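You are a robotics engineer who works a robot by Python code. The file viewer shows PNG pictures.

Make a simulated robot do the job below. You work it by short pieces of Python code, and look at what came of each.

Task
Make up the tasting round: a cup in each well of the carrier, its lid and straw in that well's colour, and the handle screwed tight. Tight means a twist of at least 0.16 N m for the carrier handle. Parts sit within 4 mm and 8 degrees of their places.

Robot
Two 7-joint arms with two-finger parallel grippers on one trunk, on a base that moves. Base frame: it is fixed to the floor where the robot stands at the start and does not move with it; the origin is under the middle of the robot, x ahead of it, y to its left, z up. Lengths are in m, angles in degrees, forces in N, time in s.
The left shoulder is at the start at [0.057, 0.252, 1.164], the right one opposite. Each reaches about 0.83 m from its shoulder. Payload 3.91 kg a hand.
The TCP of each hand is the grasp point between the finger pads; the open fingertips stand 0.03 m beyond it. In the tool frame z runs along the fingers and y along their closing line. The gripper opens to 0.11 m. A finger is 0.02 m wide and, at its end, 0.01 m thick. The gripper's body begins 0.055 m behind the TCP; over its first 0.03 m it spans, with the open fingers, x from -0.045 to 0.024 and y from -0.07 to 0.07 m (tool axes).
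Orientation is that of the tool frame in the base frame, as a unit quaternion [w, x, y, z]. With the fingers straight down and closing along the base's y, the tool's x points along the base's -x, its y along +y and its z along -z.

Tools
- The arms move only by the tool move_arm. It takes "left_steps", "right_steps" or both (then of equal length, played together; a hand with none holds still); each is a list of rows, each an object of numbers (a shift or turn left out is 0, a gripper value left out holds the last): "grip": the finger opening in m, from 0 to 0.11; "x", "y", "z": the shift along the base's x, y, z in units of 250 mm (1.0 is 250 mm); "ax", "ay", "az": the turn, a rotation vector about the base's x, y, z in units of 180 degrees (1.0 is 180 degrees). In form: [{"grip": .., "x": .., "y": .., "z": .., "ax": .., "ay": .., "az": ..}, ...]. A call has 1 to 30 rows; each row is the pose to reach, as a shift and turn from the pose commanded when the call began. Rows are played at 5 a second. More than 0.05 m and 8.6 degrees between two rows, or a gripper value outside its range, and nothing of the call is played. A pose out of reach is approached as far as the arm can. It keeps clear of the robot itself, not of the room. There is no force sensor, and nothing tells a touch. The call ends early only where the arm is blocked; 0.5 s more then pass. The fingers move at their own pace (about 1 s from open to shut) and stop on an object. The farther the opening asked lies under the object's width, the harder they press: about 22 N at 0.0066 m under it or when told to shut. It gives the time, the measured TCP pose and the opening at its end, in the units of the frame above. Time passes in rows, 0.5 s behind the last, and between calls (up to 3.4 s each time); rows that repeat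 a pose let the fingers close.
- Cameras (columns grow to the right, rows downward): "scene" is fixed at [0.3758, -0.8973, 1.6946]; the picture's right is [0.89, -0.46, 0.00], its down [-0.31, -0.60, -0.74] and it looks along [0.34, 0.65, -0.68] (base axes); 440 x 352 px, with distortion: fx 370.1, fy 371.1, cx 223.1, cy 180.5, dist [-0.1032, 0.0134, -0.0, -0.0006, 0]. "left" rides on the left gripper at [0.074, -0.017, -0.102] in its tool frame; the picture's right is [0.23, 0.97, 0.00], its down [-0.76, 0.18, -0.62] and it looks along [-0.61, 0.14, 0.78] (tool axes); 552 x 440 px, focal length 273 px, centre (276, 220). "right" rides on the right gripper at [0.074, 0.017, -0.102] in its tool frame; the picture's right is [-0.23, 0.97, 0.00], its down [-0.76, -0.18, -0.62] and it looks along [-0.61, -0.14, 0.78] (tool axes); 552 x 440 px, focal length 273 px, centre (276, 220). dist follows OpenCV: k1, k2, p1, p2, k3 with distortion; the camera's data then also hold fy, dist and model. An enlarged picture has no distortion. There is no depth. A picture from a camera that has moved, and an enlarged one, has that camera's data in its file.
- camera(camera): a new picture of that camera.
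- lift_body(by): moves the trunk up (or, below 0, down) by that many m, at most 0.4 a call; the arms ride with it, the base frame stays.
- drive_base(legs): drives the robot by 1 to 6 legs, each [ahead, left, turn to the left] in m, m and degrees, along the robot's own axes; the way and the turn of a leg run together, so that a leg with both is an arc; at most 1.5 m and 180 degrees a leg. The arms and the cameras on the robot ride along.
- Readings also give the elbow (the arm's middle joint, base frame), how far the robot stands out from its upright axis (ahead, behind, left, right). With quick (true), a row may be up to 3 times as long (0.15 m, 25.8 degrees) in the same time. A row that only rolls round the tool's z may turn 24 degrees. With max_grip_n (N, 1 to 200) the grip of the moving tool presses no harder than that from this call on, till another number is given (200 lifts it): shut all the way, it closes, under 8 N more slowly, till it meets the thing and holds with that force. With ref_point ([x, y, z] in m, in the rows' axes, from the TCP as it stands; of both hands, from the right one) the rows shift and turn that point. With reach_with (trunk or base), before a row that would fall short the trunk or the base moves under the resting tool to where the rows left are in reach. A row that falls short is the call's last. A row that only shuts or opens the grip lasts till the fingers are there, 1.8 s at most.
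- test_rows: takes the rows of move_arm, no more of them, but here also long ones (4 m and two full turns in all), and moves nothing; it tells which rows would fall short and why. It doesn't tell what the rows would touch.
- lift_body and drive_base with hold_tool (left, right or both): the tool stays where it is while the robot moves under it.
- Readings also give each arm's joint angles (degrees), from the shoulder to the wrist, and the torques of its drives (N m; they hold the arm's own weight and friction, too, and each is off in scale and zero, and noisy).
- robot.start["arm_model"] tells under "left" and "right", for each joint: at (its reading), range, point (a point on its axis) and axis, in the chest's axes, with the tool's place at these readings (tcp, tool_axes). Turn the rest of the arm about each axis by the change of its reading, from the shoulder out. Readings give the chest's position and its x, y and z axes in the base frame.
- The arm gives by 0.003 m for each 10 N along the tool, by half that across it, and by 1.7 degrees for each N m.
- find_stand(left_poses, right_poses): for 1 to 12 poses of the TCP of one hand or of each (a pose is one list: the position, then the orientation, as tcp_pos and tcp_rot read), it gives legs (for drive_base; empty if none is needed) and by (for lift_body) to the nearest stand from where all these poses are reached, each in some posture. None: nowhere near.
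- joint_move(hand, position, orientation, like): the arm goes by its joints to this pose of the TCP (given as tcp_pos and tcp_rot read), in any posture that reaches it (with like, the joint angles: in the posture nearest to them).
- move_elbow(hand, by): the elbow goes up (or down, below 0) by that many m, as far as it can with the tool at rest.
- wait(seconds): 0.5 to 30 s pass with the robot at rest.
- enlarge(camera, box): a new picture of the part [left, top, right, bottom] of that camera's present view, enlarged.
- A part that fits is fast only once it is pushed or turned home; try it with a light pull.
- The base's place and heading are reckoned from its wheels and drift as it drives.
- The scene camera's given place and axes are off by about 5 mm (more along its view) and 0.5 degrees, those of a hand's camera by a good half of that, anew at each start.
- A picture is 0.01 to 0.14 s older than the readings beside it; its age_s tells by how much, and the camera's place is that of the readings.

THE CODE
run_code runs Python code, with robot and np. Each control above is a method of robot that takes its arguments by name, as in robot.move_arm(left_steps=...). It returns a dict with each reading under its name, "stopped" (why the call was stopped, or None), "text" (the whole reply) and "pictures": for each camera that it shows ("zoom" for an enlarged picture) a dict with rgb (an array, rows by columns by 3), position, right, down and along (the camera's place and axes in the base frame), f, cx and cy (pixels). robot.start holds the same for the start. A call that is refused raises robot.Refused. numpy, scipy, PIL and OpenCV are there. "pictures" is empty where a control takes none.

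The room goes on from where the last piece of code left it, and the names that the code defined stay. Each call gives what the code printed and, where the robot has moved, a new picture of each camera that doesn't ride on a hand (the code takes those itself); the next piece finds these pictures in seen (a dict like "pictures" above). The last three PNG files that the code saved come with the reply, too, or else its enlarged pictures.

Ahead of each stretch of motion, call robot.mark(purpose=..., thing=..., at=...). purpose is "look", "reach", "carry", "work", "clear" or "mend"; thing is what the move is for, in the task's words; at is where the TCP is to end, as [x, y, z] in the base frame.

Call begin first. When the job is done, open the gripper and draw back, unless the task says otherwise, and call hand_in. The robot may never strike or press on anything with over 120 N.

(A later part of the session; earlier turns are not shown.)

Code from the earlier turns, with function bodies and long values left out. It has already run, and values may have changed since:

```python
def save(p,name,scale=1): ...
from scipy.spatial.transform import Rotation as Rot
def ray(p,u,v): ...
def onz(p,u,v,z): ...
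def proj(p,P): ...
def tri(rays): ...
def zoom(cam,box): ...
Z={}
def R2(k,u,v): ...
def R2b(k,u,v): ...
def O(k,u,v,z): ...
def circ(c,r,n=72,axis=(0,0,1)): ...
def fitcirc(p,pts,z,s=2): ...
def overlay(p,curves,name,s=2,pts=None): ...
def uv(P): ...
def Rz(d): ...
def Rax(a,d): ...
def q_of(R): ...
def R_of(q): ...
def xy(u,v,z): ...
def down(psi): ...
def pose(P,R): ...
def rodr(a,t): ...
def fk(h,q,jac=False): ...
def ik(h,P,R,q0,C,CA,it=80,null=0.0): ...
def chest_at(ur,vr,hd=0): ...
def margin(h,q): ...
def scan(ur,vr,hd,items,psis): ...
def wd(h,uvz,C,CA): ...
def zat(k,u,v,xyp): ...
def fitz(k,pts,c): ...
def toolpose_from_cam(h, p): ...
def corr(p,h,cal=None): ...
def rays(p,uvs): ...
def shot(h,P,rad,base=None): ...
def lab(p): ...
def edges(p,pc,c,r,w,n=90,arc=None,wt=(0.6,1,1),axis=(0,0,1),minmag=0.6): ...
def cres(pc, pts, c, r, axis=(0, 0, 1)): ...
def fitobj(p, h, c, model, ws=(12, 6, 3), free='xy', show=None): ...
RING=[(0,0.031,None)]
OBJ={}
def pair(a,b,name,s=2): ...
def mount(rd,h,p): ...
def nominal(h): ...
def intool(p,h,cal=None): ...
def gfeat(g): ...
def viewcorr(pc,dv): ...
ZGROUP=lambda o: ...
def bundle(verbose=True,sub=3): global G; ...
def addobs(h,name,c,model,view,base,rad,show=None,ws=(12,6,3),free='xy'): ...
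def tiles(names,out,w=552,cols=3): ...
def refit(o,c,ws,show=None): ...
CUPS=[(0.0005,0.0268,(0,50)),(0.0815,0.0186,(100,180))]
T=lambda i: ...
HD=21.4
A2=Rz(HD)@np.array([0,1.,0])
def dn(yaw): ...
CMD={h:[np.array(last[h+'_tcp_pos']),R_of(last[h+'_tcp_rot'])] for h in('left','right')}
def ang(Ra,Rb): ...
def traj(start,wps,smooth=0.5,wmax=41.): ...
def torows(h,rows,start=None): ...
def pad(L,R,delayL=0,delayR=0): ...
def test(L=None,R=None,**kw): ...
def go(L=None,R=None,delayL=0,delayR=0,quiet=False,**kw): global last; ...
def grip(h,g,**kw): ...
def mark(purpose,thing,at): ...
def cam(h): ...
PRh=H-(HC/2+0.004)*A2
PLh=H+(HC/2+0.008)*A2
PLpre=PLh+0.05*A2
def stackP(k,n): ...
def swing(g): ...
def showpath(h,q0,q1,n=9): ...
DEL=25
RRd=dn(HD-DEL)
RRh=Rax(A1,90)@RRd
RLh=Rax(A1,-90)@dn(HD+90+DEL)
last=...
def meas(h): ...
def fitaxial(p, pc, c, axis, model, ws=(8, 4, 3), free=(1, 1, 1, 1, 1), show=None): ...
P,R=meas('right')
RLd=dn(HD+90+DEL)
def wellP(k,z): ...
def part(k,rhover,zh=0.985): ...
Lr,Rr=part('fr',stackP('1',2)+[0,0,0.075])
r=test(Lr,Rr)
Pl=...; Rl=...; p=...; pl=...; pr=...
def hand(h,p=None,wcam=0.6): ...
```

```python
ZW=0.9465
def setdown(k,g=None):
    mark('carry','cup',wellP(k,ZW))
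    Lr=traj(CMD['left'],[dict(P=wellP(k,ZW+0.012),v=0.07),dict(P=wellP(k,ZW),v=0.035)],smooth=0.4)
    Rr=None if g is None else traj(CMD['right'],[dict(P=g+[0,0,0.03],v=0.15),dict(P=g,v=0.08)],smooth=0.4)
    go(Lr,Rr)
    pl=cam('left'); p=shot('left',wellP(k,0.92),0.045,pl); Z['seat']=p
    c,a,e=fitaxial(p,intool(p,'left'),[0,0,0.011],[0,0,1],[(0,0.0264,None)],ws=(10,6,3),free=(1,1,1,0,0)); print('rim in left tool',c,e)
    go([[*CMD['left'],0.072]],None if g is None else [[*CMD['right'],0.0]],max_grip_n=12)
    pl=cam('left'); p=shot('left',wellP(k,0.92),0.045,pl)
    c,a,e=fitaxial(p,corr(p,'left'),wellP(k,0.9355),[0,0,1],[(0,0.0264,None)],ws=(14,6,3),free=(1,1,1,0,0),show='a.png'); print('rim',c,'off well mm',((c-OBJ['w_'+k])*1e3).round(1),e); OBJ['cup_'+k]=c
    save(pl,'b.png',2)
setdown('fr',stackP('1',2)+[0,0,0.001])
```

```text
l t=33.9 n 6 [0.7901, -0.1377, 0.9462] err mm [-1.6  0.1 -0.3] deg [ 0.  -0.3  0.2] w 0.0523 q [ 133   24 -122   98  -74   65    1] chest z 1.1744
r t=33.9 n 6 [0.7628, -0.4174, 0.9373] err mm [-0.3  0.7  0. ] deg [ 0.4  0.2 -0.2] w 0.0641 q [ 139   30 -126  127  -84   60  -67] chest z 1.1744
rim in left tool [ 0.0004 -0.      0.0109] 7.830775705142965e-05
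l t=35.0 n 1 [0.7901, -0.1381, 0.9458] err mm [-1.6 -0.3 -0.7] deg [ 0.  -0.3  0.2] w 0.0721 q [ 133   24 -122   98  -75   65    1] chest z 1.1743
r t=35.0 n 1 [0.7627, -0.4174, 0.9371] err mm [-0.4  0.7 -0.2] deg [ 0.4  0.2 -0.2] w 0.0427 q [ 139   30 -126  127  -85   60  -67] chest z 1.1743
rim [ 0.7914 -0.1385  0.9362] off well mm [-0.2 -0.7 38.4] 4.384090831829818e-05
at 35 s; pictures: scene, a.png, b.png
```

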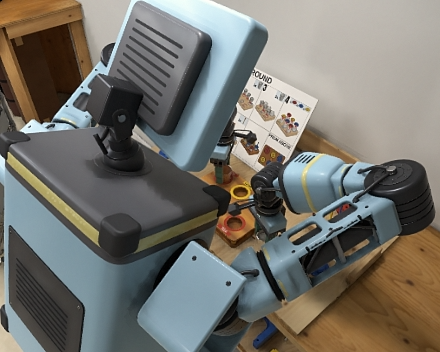

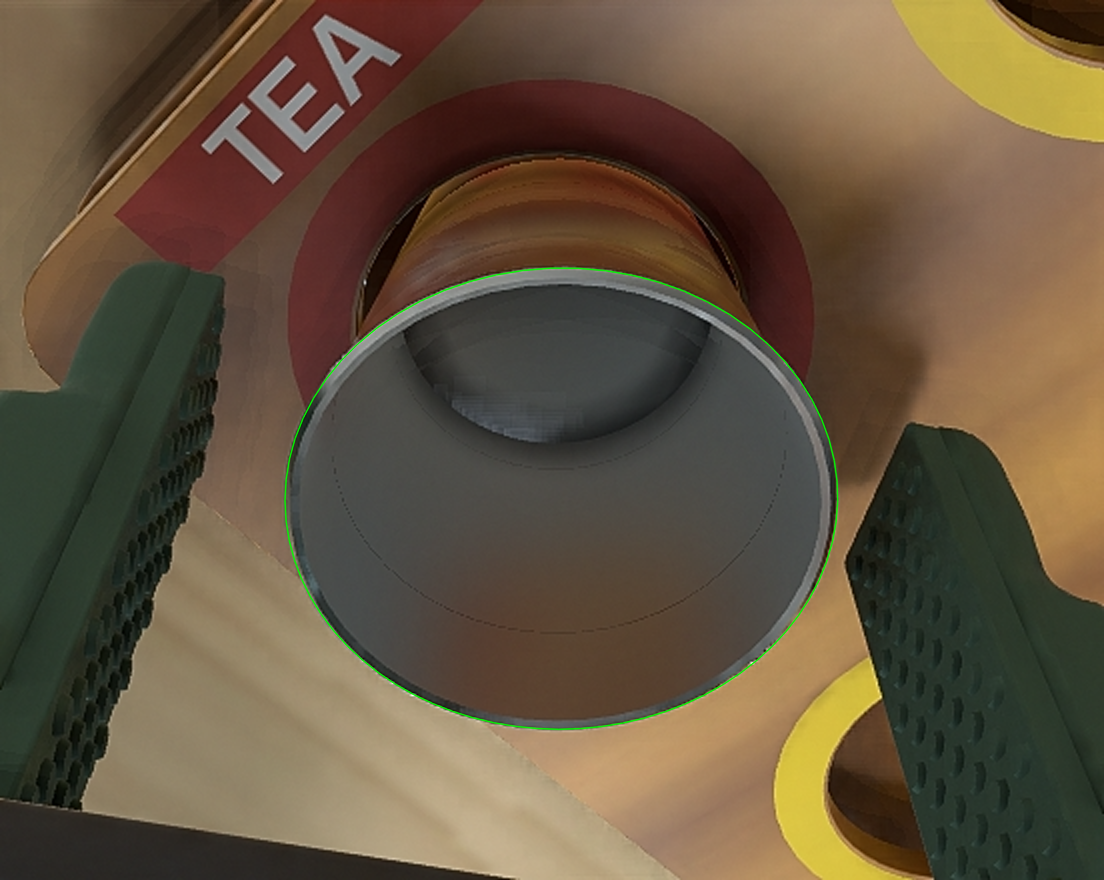

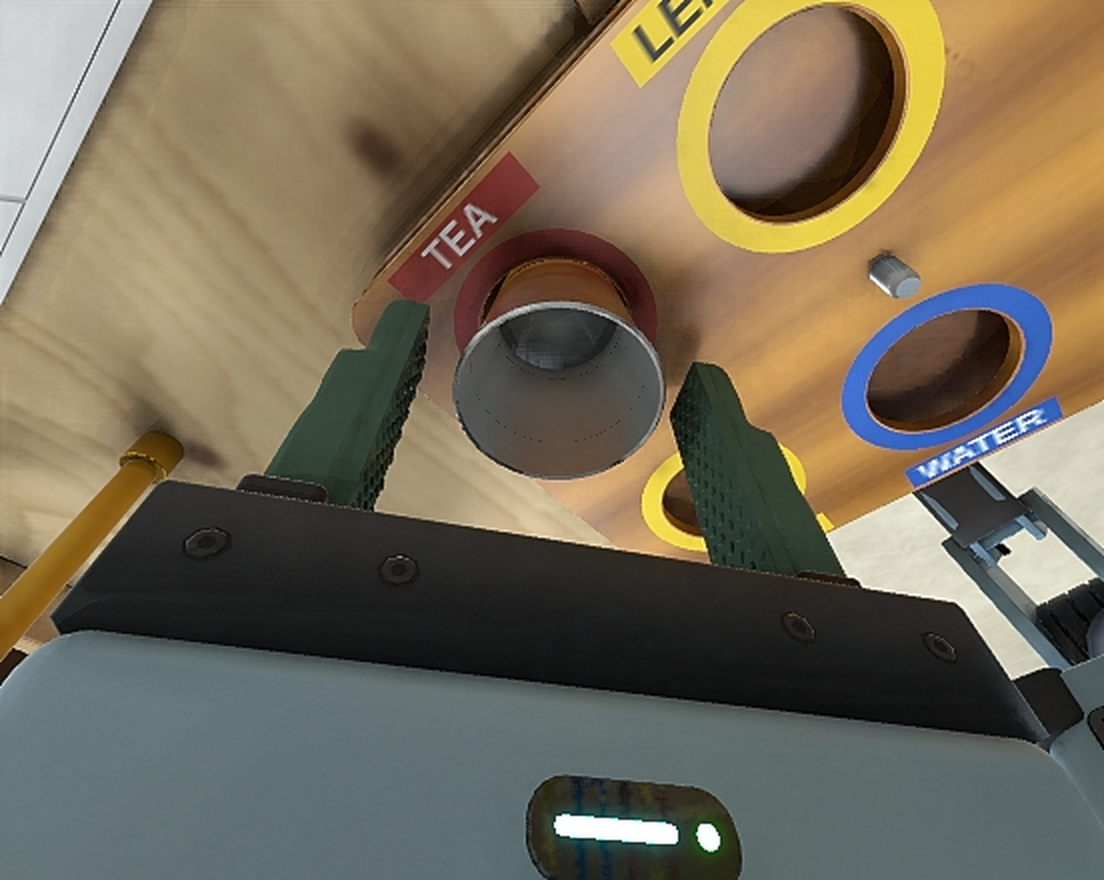

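```python
def meet(g,k):
    up=np.r_[g[:2],1.022]
    tR=0.015/0.07+(1.022-g[2]-0.015)/0.16+90/41
    Rr=traj(CMD['right'],[dict(P=g+[0,0,0.015],v=0.07),dict(P=up,v=0.16),dict(P=PRh,R=RRh)])
    PL=CMD['left'][0]; upL=np.r_[PL[:2],1.0]; t1=(1.0-PL[2])/0.11
    Lr=traj(CMD['left'],[dict(P=upL,v=0.11),dict(P=PLpre,R=RLh,t=tR-t1),dict(P=PLh,v=0.08)])
    r=test(Lr,Rr); assert 'every row' in r['text']
    mark('carry','cup',PRh); go(Lr,Rr)
    pl=cam('left'); Pl,Rl,_=hand('left',pl); p=shot('left',Pl+0.025*Rl[:,2],0.045,pl)
    c,a,e=fitaxial(p,intool(p,'left'),[0,0,0.011],[0,0,1],[(0,0.0264,None)],ws=(20,10,6,3),free=(1,1,1,0,0),show='a.png'); print('rim in left tool',c,e)
    save(pl,'b.png',2); return c,e
def swap():
    grip('left',0.0,max_grip_n=12); assert 0.050<last['left_width']<0.055
    grip('right',0.064)
c,e=meet(CMD['right'][0].copy(),'fy')
```

```text
20 rows; every row is in reach
l t=39.3 n 20 [0.7279, -0.2496, 1.0792] err mm [-1.1  1.3 -0.8] deg [-0.1  0.3  0.2] w 0.0721 q [ 88  53 -77 124 -22  22 -59] chest z 1.1739
r t=39.3 n 20 [0.7552, -0.3185, 1.08] err mm [-0.2 -0.1  0. ] deg [-0.1  0.2 -0.1] w 0.0424 q [  84   53  -71  124  -31   23 -141] chest z 1.1739
rim in left tool [ 0.0041 -0.0014  0.0002] 0.00016849795476017303
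at 39 s; pictures: scene, a.png, b.png
```

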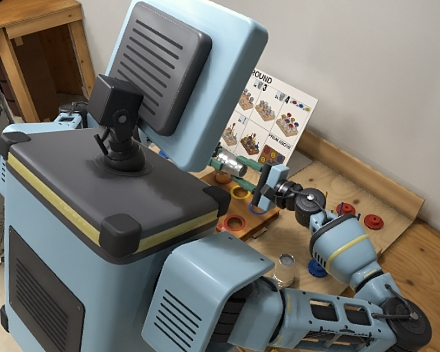

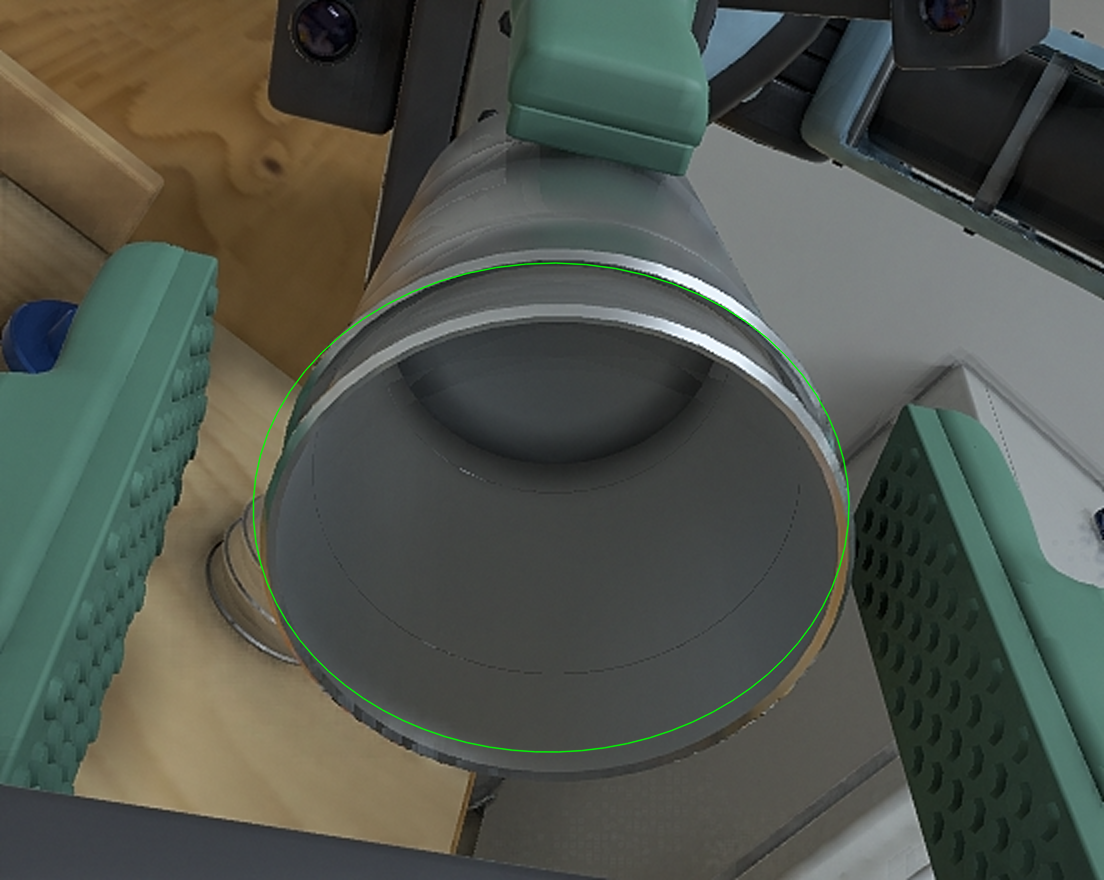

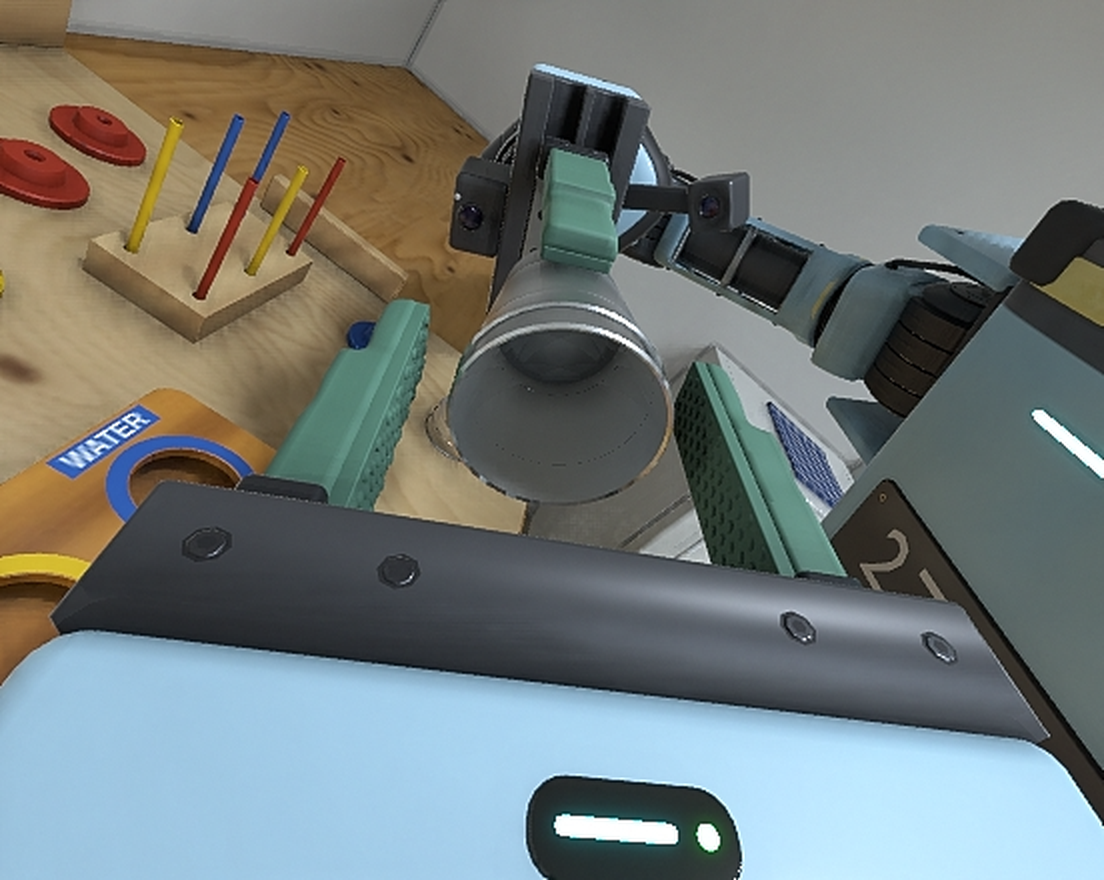

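```python
pl=cam('left'); Pl,Rl,_=hand('left',pl); p=shot('left',Pl+0.02*Rl[:,2],0.045,pl)
c,a,e=fitaxial(p,intool(p,'left'),[0,0,0.0008],[0,0,1],[(0,0.0264,None)],ws=(8,5,3),free=(1,1,1,0,0)); print('inner rim',c,e)
pc=intool(p,'left')
overlay(pc,[circ(c,0.0264),circ(c+[0,0,0.0105],0.0264)[:],circ(c+[0,0,0.008],0.0264)[30:42]],'a.png')
save(zoom('scene',[205,138,265,186]),'b.png',2)
```

```text
inner rim [-0.0004  0.0003  0.0006] 4.79952894662489e-05
at 39 s; pictures: a.png, b.png
```

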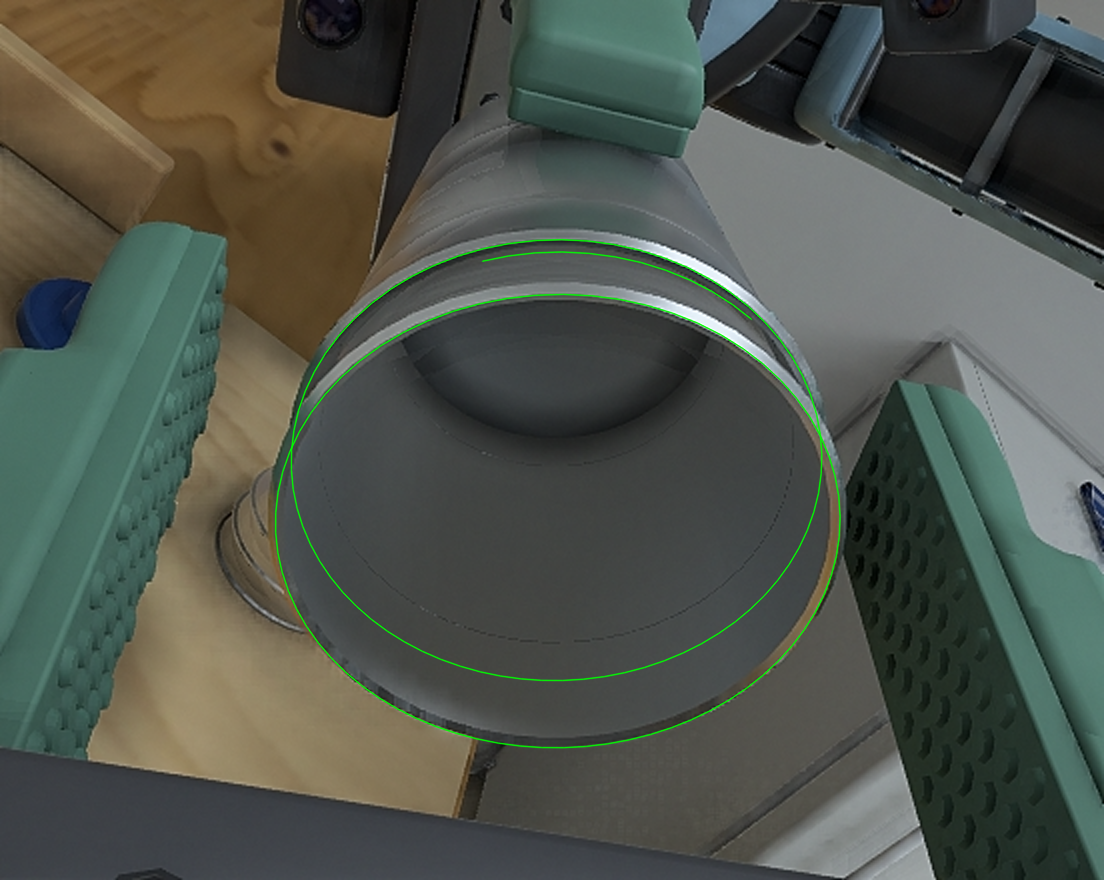

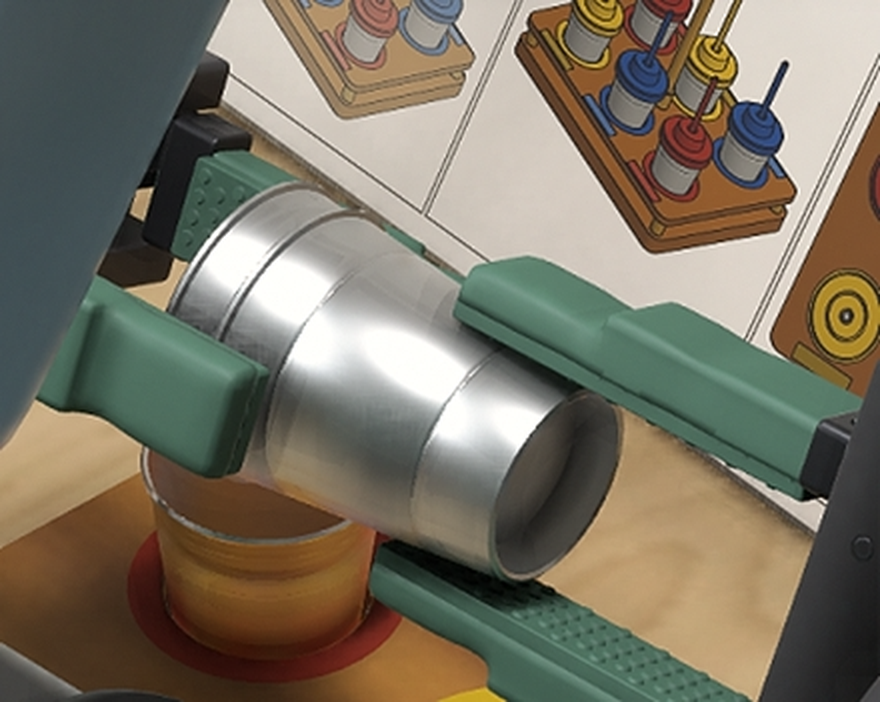

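```python
def rimL(z0,show=None,ws=(8,5,3)):
    pl=cam('left'); Pl,Rl,_=hand('left',pl); p=shot('left',Pl+(z0+0.012)*Rl[:,2],0.045,pl)
    c,a,e=fitaxial(p,intool(p,'left'),[0,0,z0],[0,0,1],[(0,0.0264,None)],ws=ws,free=(1,1,1,0,0),show=show); print('rim in left tool',c,round(e*1e3,2)); return c
mark('reach','cup',PLh+0.0222*A2)
go(L=traj(CMD['left'],[dict(P=PLh+0.0222*A2,v=0.06)],smooth=0.4))
grip('left',0.0,max_grip_n=18)
c0=rimL(0.0228,T(0))
mark('work','cup',PLh+0.06*A2)
print(last['left_joint torques'],last['right_joint torques'])
go(L=traj(CMD['left'],[dict(P=PLh+0.037*A2,v=0.02)],smooth=0.4))
print(last['left_joint torques'],last['right_joint torques'],last['right_tcp_pos'],last['right_width'])
c1=rimL(0.0228,T(1)); tiles([T(0),T(1)],'a.png',w=700,cols=2)
save(zoom('scene',[205,138,265,186]),'b.png',2)
```

```text
l t=40.4 n 4 [0.7203, -0.2289, 1.0797] err mm [-0.6  1.4 -0.3] deg [-0.1  0.3  0.2] w 0.0721 q [ 86  57 -74 124 -21  25 -60] chest z 1.1739
l t=41.6 n 1 [0.7205, -0.2285, 1.079] err mm [-0.4  1.8 -1. ] deg [-0.1  0.3  0.3] w 0.0515 q [ 86  57 -74 124 -21  25 -60] chest z 1.1739
rim in left tool [-0.      0.0004  0.0245] 0.14
[15.43, 3.1, 8.08, 2.33, 1.02, 0.17, 0.35] [13.25, 2.83, 7.63, 4.18, 0.49, -0.05, 0.05]
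l t=43.1 n 6 [0.7143, -0.2161, 1.0788] err mm [-1.2  0.4 -1.2] deg [-0.1  0.3  0.3] w 0.0512 q [ 87  59 -74 124 -17  27 -63] chest z 1.1707
[13.8, 3.34, 7.97, 1.61, 1.13, 0.31, 0.28] [12.35, 2.43, 7.32, 4.09, 0.46, -0.03, 0.06] [0.7549, -0.3187, 1.0801] 0.0423
rim in left tool [-0.0002  0.0004  0.0248] 0.19
at 43 s; pictures: scene, a.png, b.png
```

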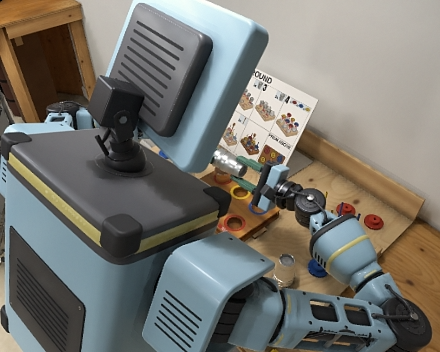

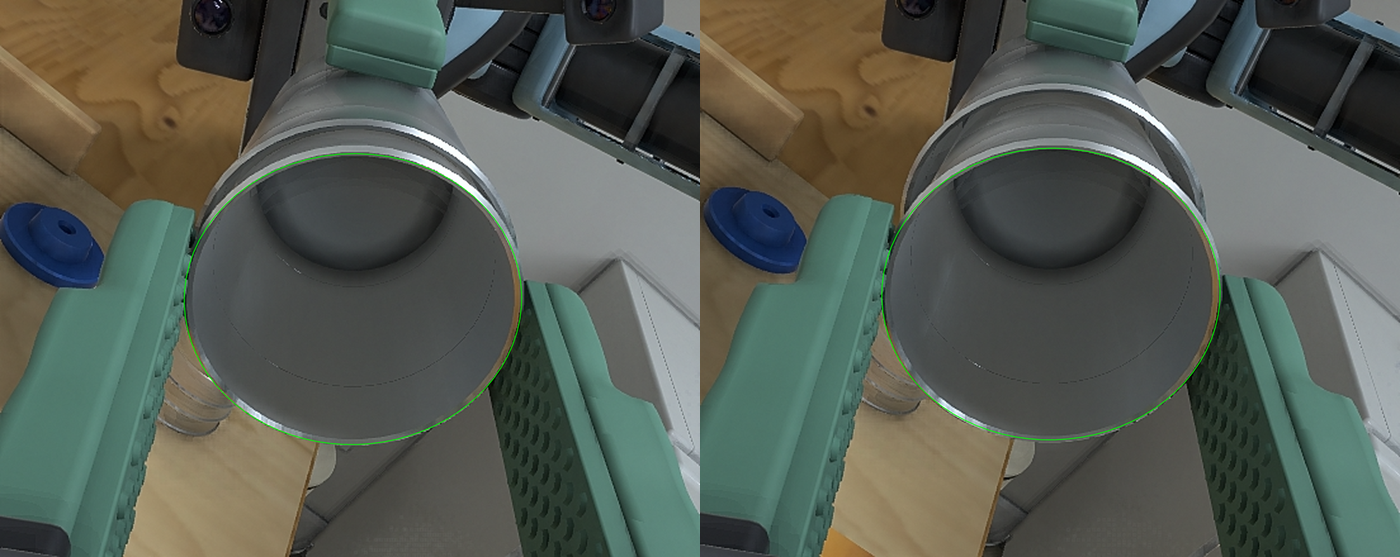

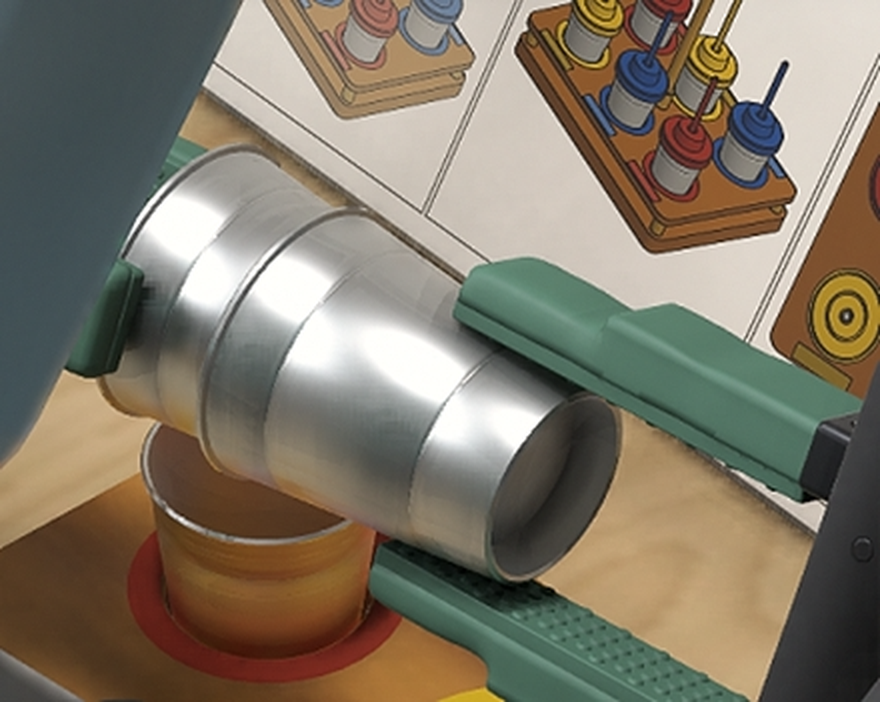

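```python
def part2(k,zr,back=0.11):
    PL=CMD['left'][0]
    Lr=traj(CMD['left'],[dict(P=PL+0.015*A2,t=0.65),dict(P=wellP(k,1.03+zr),R=RLd),dict(P=wellP(k,0.974+zr),v=0.12)])
    Rr=traj(CMD['right'],[dict(P=PRh-back*A2,v=0.09)])
    return Lr,Rr
def hovercheck(k,zr):
    pl=cam('left'); Pl,Rl,Pc=hand('left',pl,1.0); p=shot('left',Pl+(zr+0.035)*Rl[:,2],0.06,pl); pc=corr(p,'left')
    c=rimL(zr); w,E,e=fitobj(p,'left',OBJ['w_'+k],[(0,0.031,(0,95))],ws=(6,3))
    print('well seen - stored mm',((w-OBJ['w_'+k])*1e3).round(1),'tcp - well',((Pl-w)*1e3).round(1))
    overlay(pc,[circ(w,0.031),circ(Pl+Rl@[0,0,zr+0.0595],0.0187),circ(Pl+Rl@[0,0,zr],0.0264)],'c.png'); return c
Lr,Rr=part2('fy',0.0235); r=test(Lr,Rr); assert 'every row' in r['text']
mark('carry','cup',wellP('fy',0.959)); go(Lr,Rr)
c=hovercheck('fy',0.0235); save(cam('left'),'b.png',2)
```

```text
19 rows; every row is in reach
l t=47.3 n 19 [0.8073, -0.2165, 0.9955] err mm [-1.5  1.5 -2. ] deg [ 0.2 -0.1  0.1] w 0.0512 q [ 142   11 -122   94  -62   65    4] chest z 1.171
r t=47.3 n 19 [0.7958, -0.4214, 1.081] err mm [ 0.2 -0.5  1. ] deg [-0.1  0.2 -0.1] w 0.0423 q [  74   68  -59  122  -17   40 -153] chest z 1.171
rim in left tool [-0.0006  0.0005  0.0249] 0.13
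well seen - stored mm [0.9 1.4 0. ] tcp - well [ 0.1  1.2 98.1]
at 47 s; pictures: scene, c.png, b.png
```

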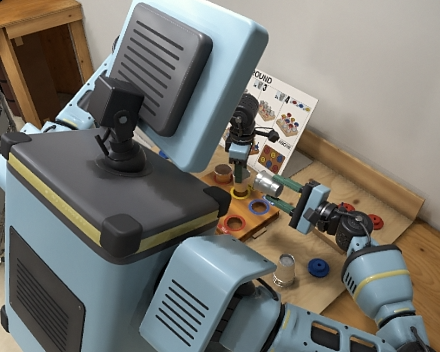

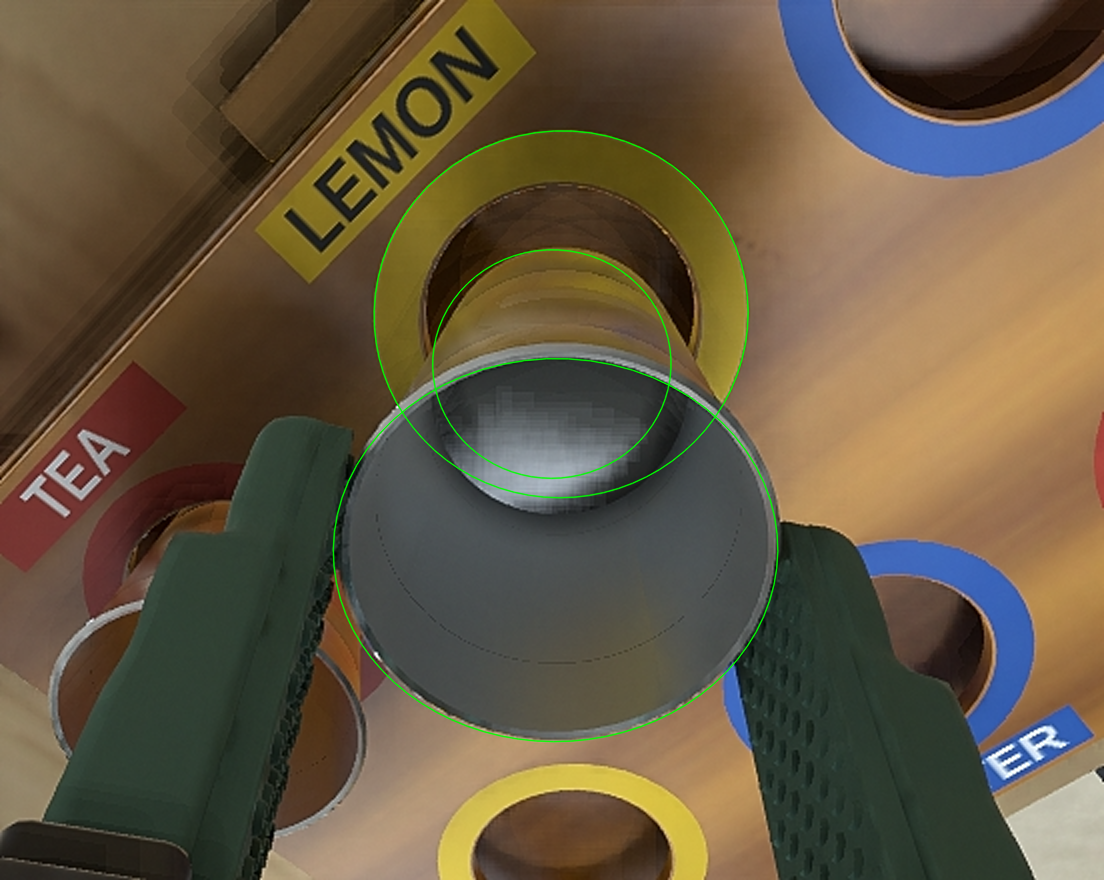

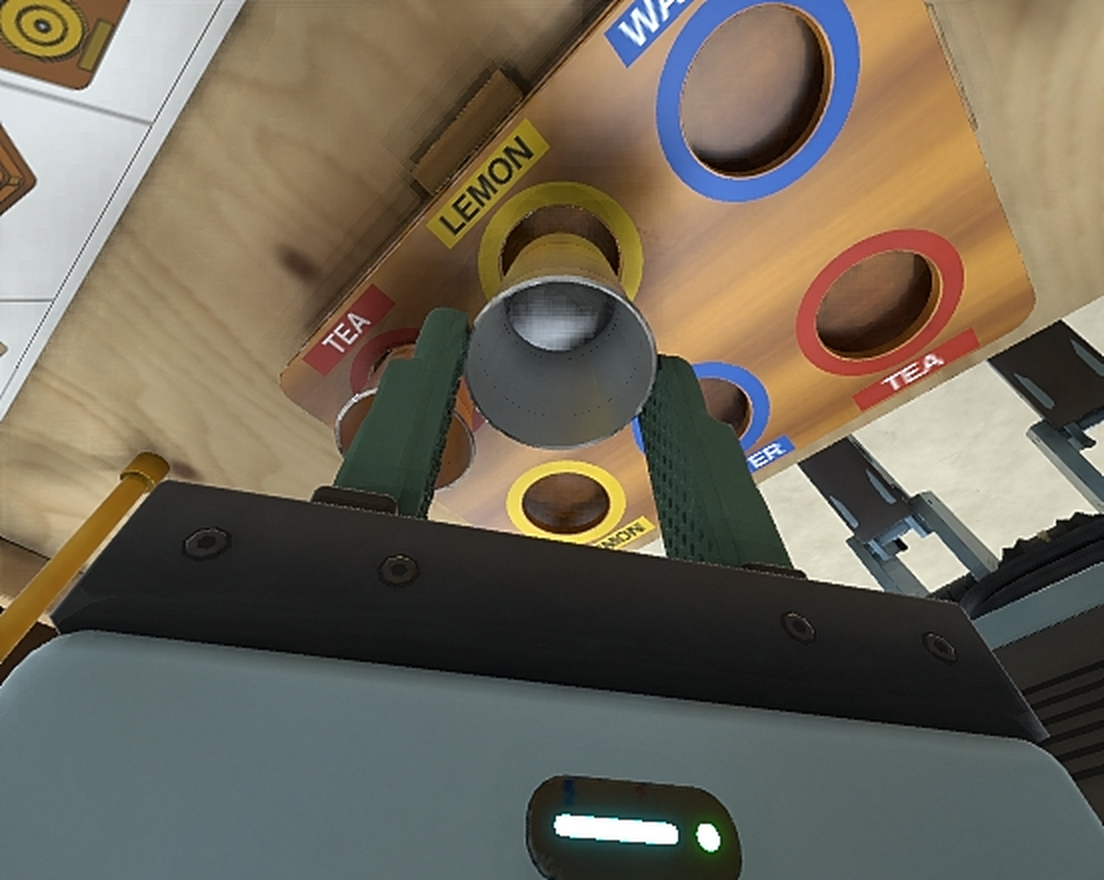

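```python
def hovercheck(k,zr):
    pl=cam('left'); Pl,Rl,Pc=hand('left',pl,1.0); p=shot('left',Pl+(zr+0.035)*Rl[:,2],0.06,pl); pc=corr(p,'left')
    c=rimL(zr); w,E,e=fitobj(p,'left',OBJ['w_'+k],[(0,0.031,(0,95))],ws=(6,3))
    d=w-Pl; print('well seen - stored mm',((w-OBJ['w_'+k])*1e3).round(1),'tcp - well',(-d*1e3).round(1))
    overlay(pc,[circ(w,0.031),circ(Pl+Rl@[0,0,c[2]+0.0595],0.0187),circ(Pl+Rl@[0,0,c[2]],0.0264)],'c.png'); return c,d[:2]
def setdown(k,zr,d,g=None):
    tgt=np.r_[CMD['left'][0][:2]+d,0.936+zr]
    mark('carry','cup',tgt)
    Lr=traj(CMD['left'],[dict(P=tgt+[0,0,0.014],v=0.07),dict(P=tgt,v=0.035)],smooth=0.4)
    Rr=None if g is None else traj(CMD['right'],[dict(P=g+[0,0,0.03],v=0.15),dict(P=g,v=0.08)],smooth=0.4)
    go(Lr,Rr); rimL(zr)
    if g is None: grip('left',0.072)
    else: go([[*CMD['left'],0.072]],[[*CMD['right'],0.0]],max_grip_n=12)
    pl=cam('left'); p=shot('left',wellP(k,0.92),0.045,pl)
    c,a,e=fitaxial(p,corr(p,'left'),wellP(k,0.936),[0,0,1],[(0,0.0264,None)],ws=(10,6,3),free=(1,1,1,0,0),show='c.png'); print('rim',c,'off well mm',((c-OBJ['w_'+k])*1e3).round(1),round(e*1e3,2)); OBJ['cup_'+k]=c
    return c
def meet2():
    PL=CMD['left'][0]; upL=np.r_[PL[:2],1.005]; t1=(1.005-PL[2])/0.11
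    Lr=traj(CMD['left'],[dict(P=upL,v=0.11),dict(P=PLpre,R=RLh,t=2.2),dict(P=PLh,v=0.08)])
    Rr=traj(CMD['right'],[dict(t=t1+0.9),dict(P=PRh,t=1.3)])
    r=test(Lr,Rr); assert 'every row' in r['text']
    mark('reach','cup',PLh); go(Lr,Rr)
    c=rimL(0.011,'a.png'); return c
c=setdown('fy',0.025,np.array([-0.0001,-0.0011]))
assert np.linalg.norm(c[:2]-OBJ['w_fy'][:2])<0.003 and c[2]<0.939
c=meet2()
```

```text
l t=48.8 n 6 [0.8078, -0.2188, 0.9616] err mm [-0.9  0.3  0.6] deg [ 0.2 -0.1  0.1] w 0.0512 q [ 138   10 -124   94  -65   61    5] chest z 1.1753
rim in left tool [-0.0004  0.0007  0.0247] 0.12
l t=49.4 n 1 [0.8078, -0.2188, 0.9616] err mm [-0.9  0.3  0.6] deg [ 0.2 -0.1  0.1] w 0.0725 q [ 138   10 -124   94  -65   61    5] chest z 1.1753
rim [ 0.809  -0.2182  0.9362] off well mm [ 0.2 -0.2 38.4] 0.1
19 rows; every row is in reach
l t=53.5 n 19 [0.7285, -0.2501, 1.0797] err mm [-0.5  0.8 -0.3] deg [0.2 0.  0.1] w 0.0725 q [ 89  53 -77 124 -23  22 -58] chest z 1.1707
r t=53.5 n 19 [0.7561, -0.3185, 1.0805] err mm [ 0.7 -0.1  0.5] deg [-0.1  0.2 -0.1] w 0.0423 q [  85   53  -71  124  -30   23 -141] chest z 1.1707
rim in left tool [0.0012 0.0005 0.0122] 0.11
at 54 s; pictures: scene, c.png, a.png
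```

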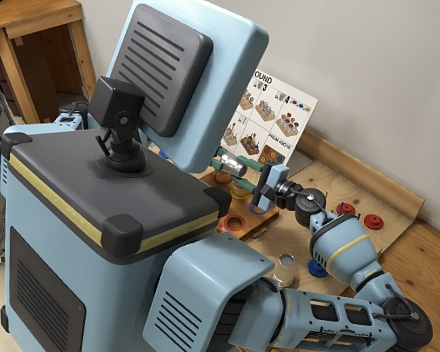

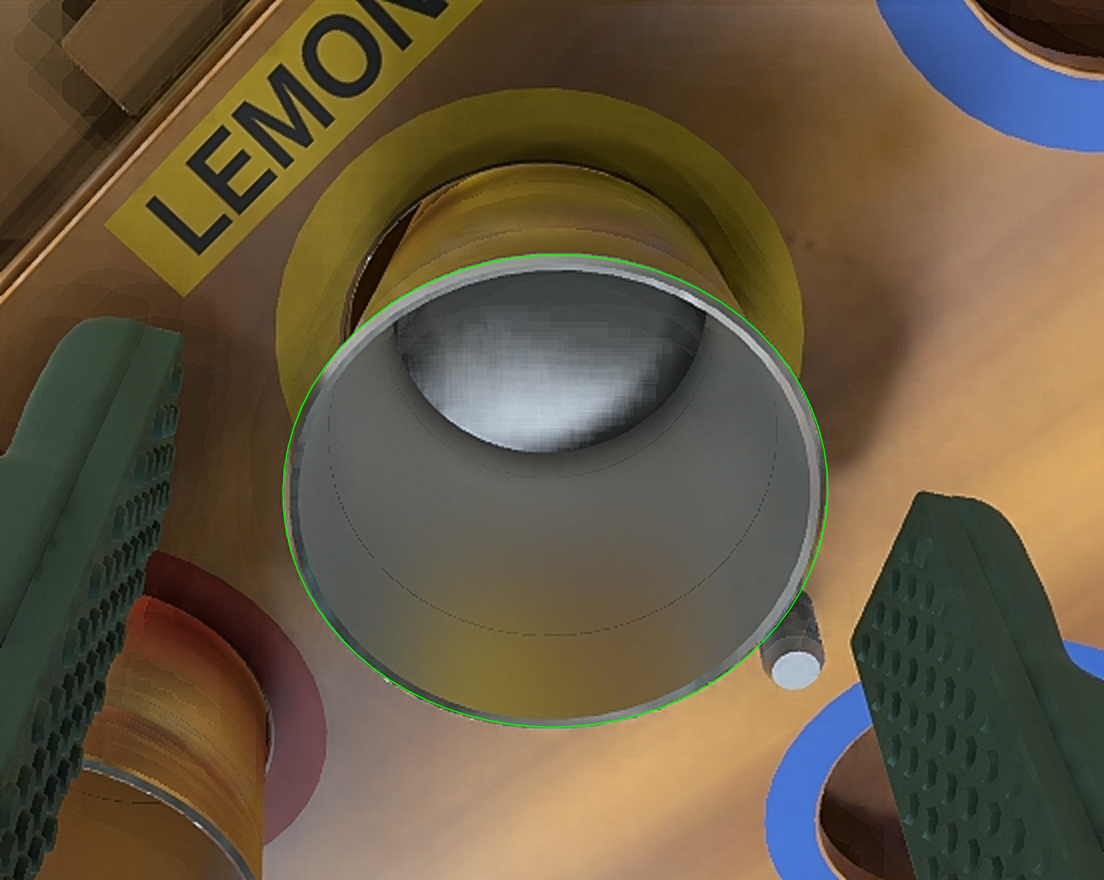

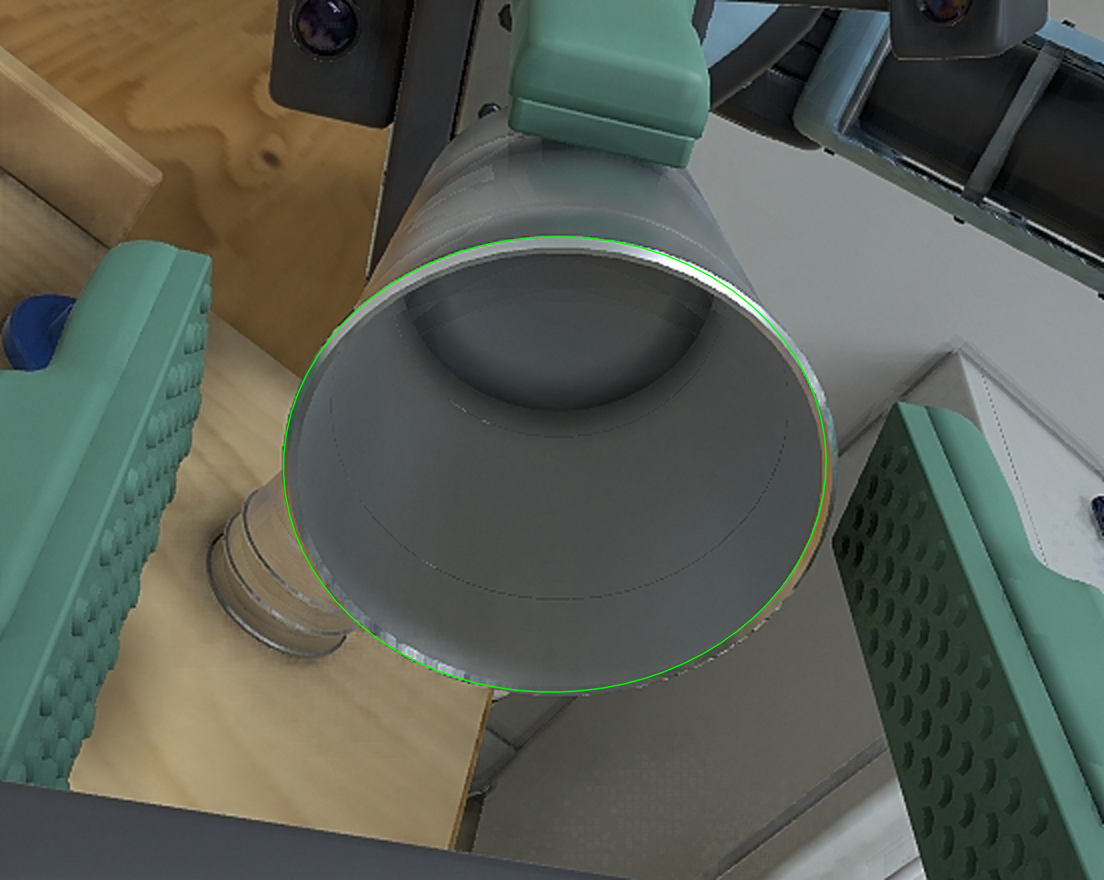

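```python
swap()
Lr,Rr=part('fb',stackP('2',3)+[0,0,0.075])
r=test(Lr,Rr); assert 'every row' in r['text']
mark('carry','cup',wellP('fb',0.947)); go(Lr,Rr)
c,d=hovercheck('fb',0.0115)
pr=cam('right'); save(pr,'b.png',2)
s2=addobs('right','st_2',OBJ['st_2'],CUPS,'R4',pr,0.05,'a.png',ws=(10,5,3)); print(hand('right',pr,1.0)[0]-s2)
```

```text
l t=54.9 n 1 [0.7284, -0.2503, 1.0796] err mm [-0.6  0.6 -0.4] deg [-0.1  0.1  0.1] w 0.0525 q [ 89  53 -76 124 -22  22 -58] chest z 1.1707
r t=55.5 n 1 [0.7561, -0.3186, 1.0805] err mm [ 0.7 -0.2  0.5] deg [-0.1  0.2 -0.1] w 0.064 q [  85   53  -71  124  -30   23 -141] chest z 1.1707
18 rows; every row is in reach
l t=59.4 n 18 [0.8258, -0.2976, 0.985] err mm [-0.2  0.6  0. ] deg [ 0.1 -0.   0.2] w 0.0516 q [ 143   -5 -128   85  -51   59    3] chest z 1.1763
r t=59.4 n 18 [0.7665, -0.5156, 1.021] err mm [-0.7  0.3 -0.8] deg [ 0.1 -0.1 -0.1] w 0.064 q [ 131   58 -100  138  -81   87  -76] chest z 1.1763
rim in left tool [0.0005 0.0006 0.0119] 0.13
well seen - stored mm [-0.4 -0.   0. ] tcp - well [ 0.8  0.1 88.6]
right st_2 [ 0.7668 -0.5154  0.861 ] [25, 40] 0.17
[0.001  0.0008 0.1592]
at 59 s; pictures: scene, c.png, b.png, a.png
```

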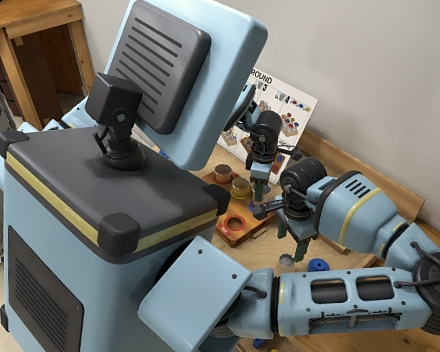

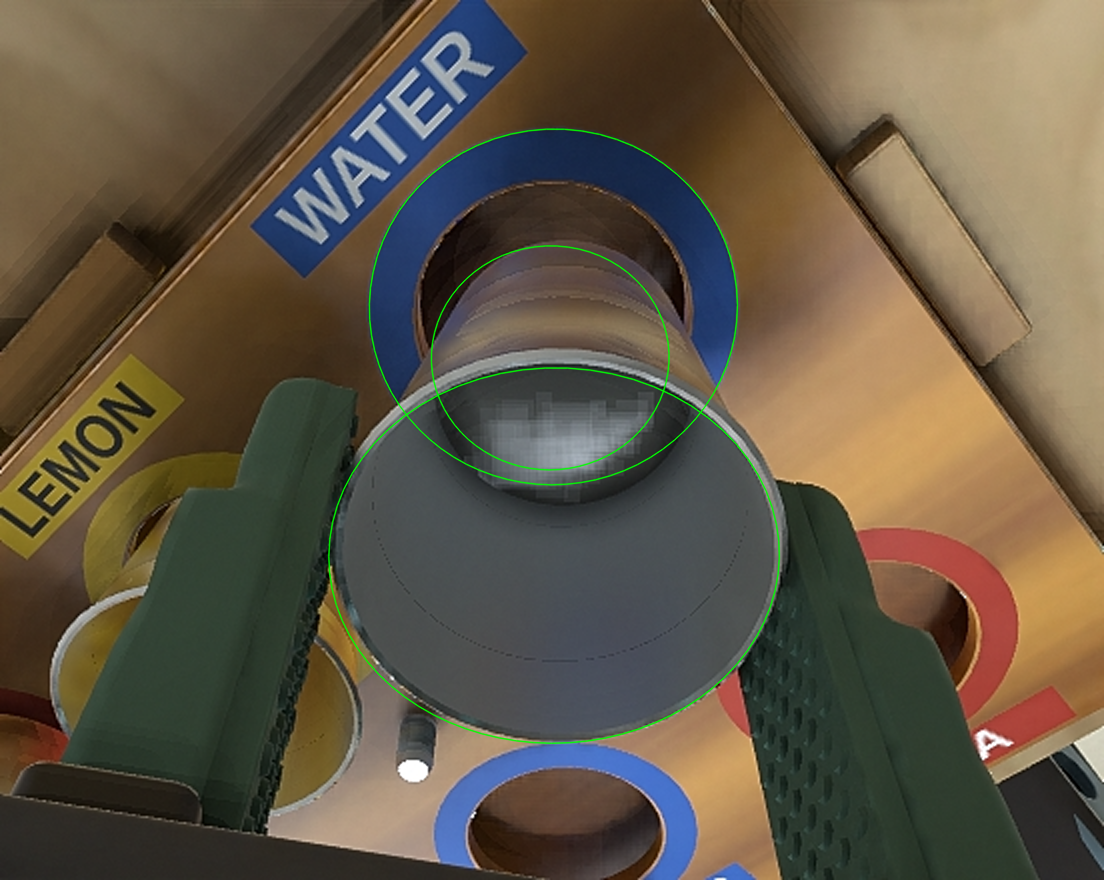

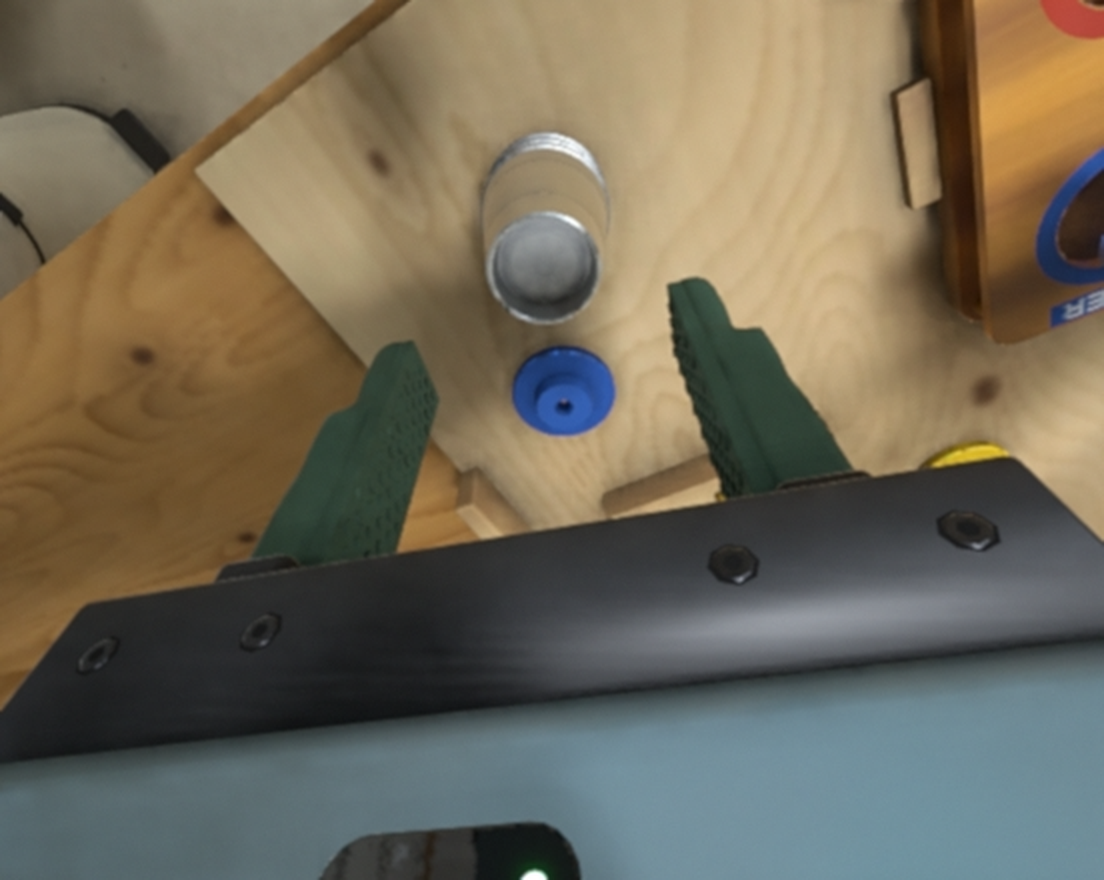

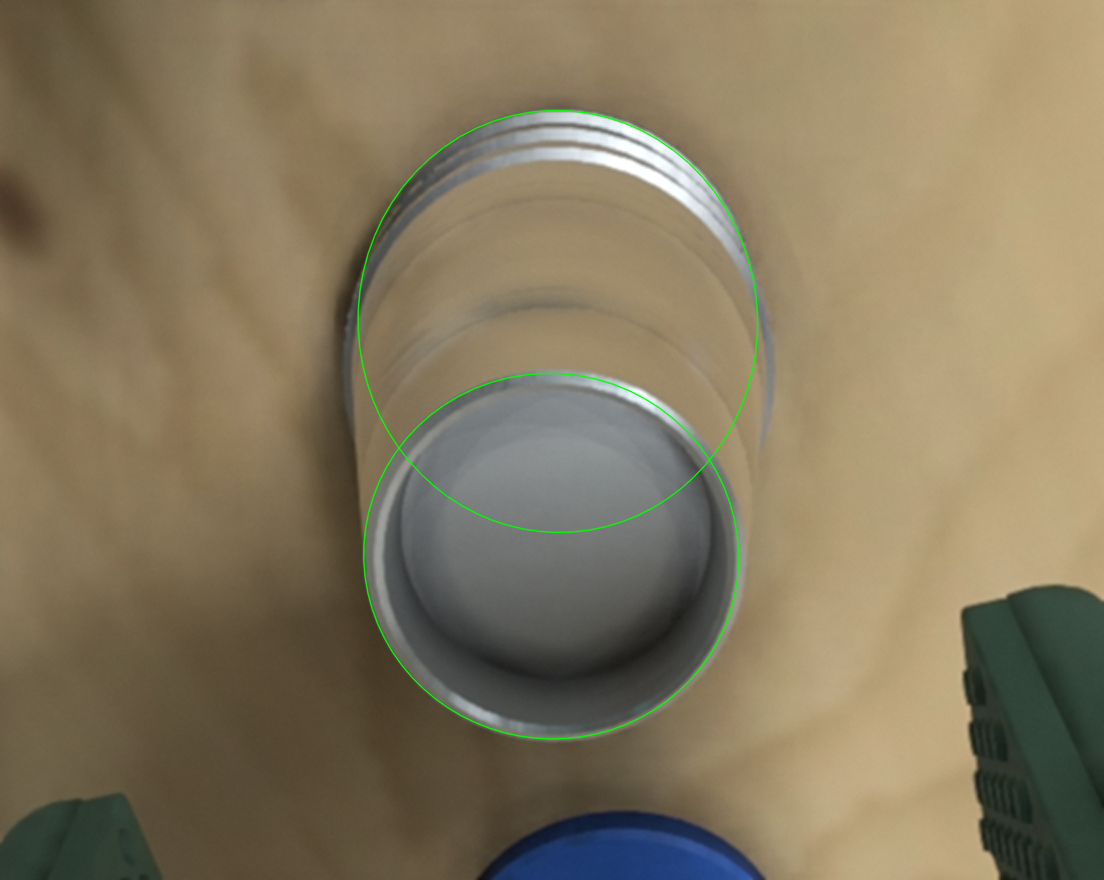

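```python
def meetpre(g):
    up=np.r_[g[:2],1.025]
    tR=0.015/0.07+(1.025-g[2]-0.015)/0.16+90/41
    Rr=traj(CMD['right'],[dict(P=g+[0,0,0.015],v=0.07),dict(P=up,v=0.16),dict(P=PRh,R=RRh)])
    PL=CMD['left'][0]; upL=np.r_[PL[:2],1.005]; t1=(1.005-PL[2])/0.11
    Lr=traj(CMD['left'],[dict(P=upL,v=0.11),dict(P=PLh+0.06*A2,R=RLh,t=tR-t1-0.1),dict(P=PLh+0.033*A2,v=0.07)])
    r=test(Lr,Rr); assert 'every row' in r['text']
    mark('carry','cup',PRh); go(Lr,Rr)
    pl=cam('left'); Pl,Rl,_=hand('left',pl); p=shot('left',Pl+0.045*Rl[:,2],0.045,pl)
    overlay(intool(p,'left'),[circ([0,0,0.044],0.0264)],'a.png'); save(pl,'b.png',2)
g=stackP('2',3)+[-0.0004,-0.0003,0.001]
c=setdown('fb',0.012,np.array([-0.0010,0.0008]),g)
assert np.linalg.norm(c[:2]-OBJ['w_fb'][:2])<0.003 and c[2]<0.939 and 0.04<last['right_width']<0.045
meetpre(g)
```

```text
l t=61.1 n 6 [0.8245, -0.2978, 0.9479] err mm [-0.5 -0.4 -0.1] deg [ 0.1 -0.   0.2] w 0.0516 q [ 138   -5 -128   85  -56   57    6] chest z 1.1764
r t=61.1 n 6 [0.767, -0.5174, 0.9483] err mm [ 0.2 -1.2  0.5] deg [ 0.1 -0.1 -0.1] w 0.064 q [ 121   58 -105  138  -94   81  -75] chest z 1.1764
rim in left tool [0.0004 0.0007 0.0122] 0.13
l t=62.5 n 1 [0.8245, -0.2978, 0.9476] err mm [-0.5 -0.4 -0.4] deg [ 0.1 -0.   0.2] w 0.0719 q [ 138   -5 -128   85  -56   57    6] chest z 1.1764
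r t=62.5 n 1 [0.767, -0.5174, 0.9482] err mm [ 0.2 -1.2  0.4] deg [ 0.1 -0.1 -0.1] w 0.0423 q [ 121   58 -105  138  -94   81  -75] chest z 1.1764
rim [ 0.8257 -0.2997  0.9367] off well mm [-0.3 -1.6 38.9] 0.04
18 rows; every row is in reach
l t=66.4 n 18 [0.7152, -0.2185, 1.0797] err mm [-1.7  1.7 -0.3] deg [-0.2 -0.3 -0.3] w 0.0719 q [ 85  58 -74 123 -18  28 -63] chest z 1.1755
r t=66.4 n 18 [0.756, -0.3178, 1.0799] err mm [ 0.6  0.6 -0.1] deg [-0.2  0.1 -0.1] w 0.0422 q [  80   52  -67  123  -36   25 -137] chest z 1.1755
at 66 s; pictures: scene, c.png, a.png, b.png
```

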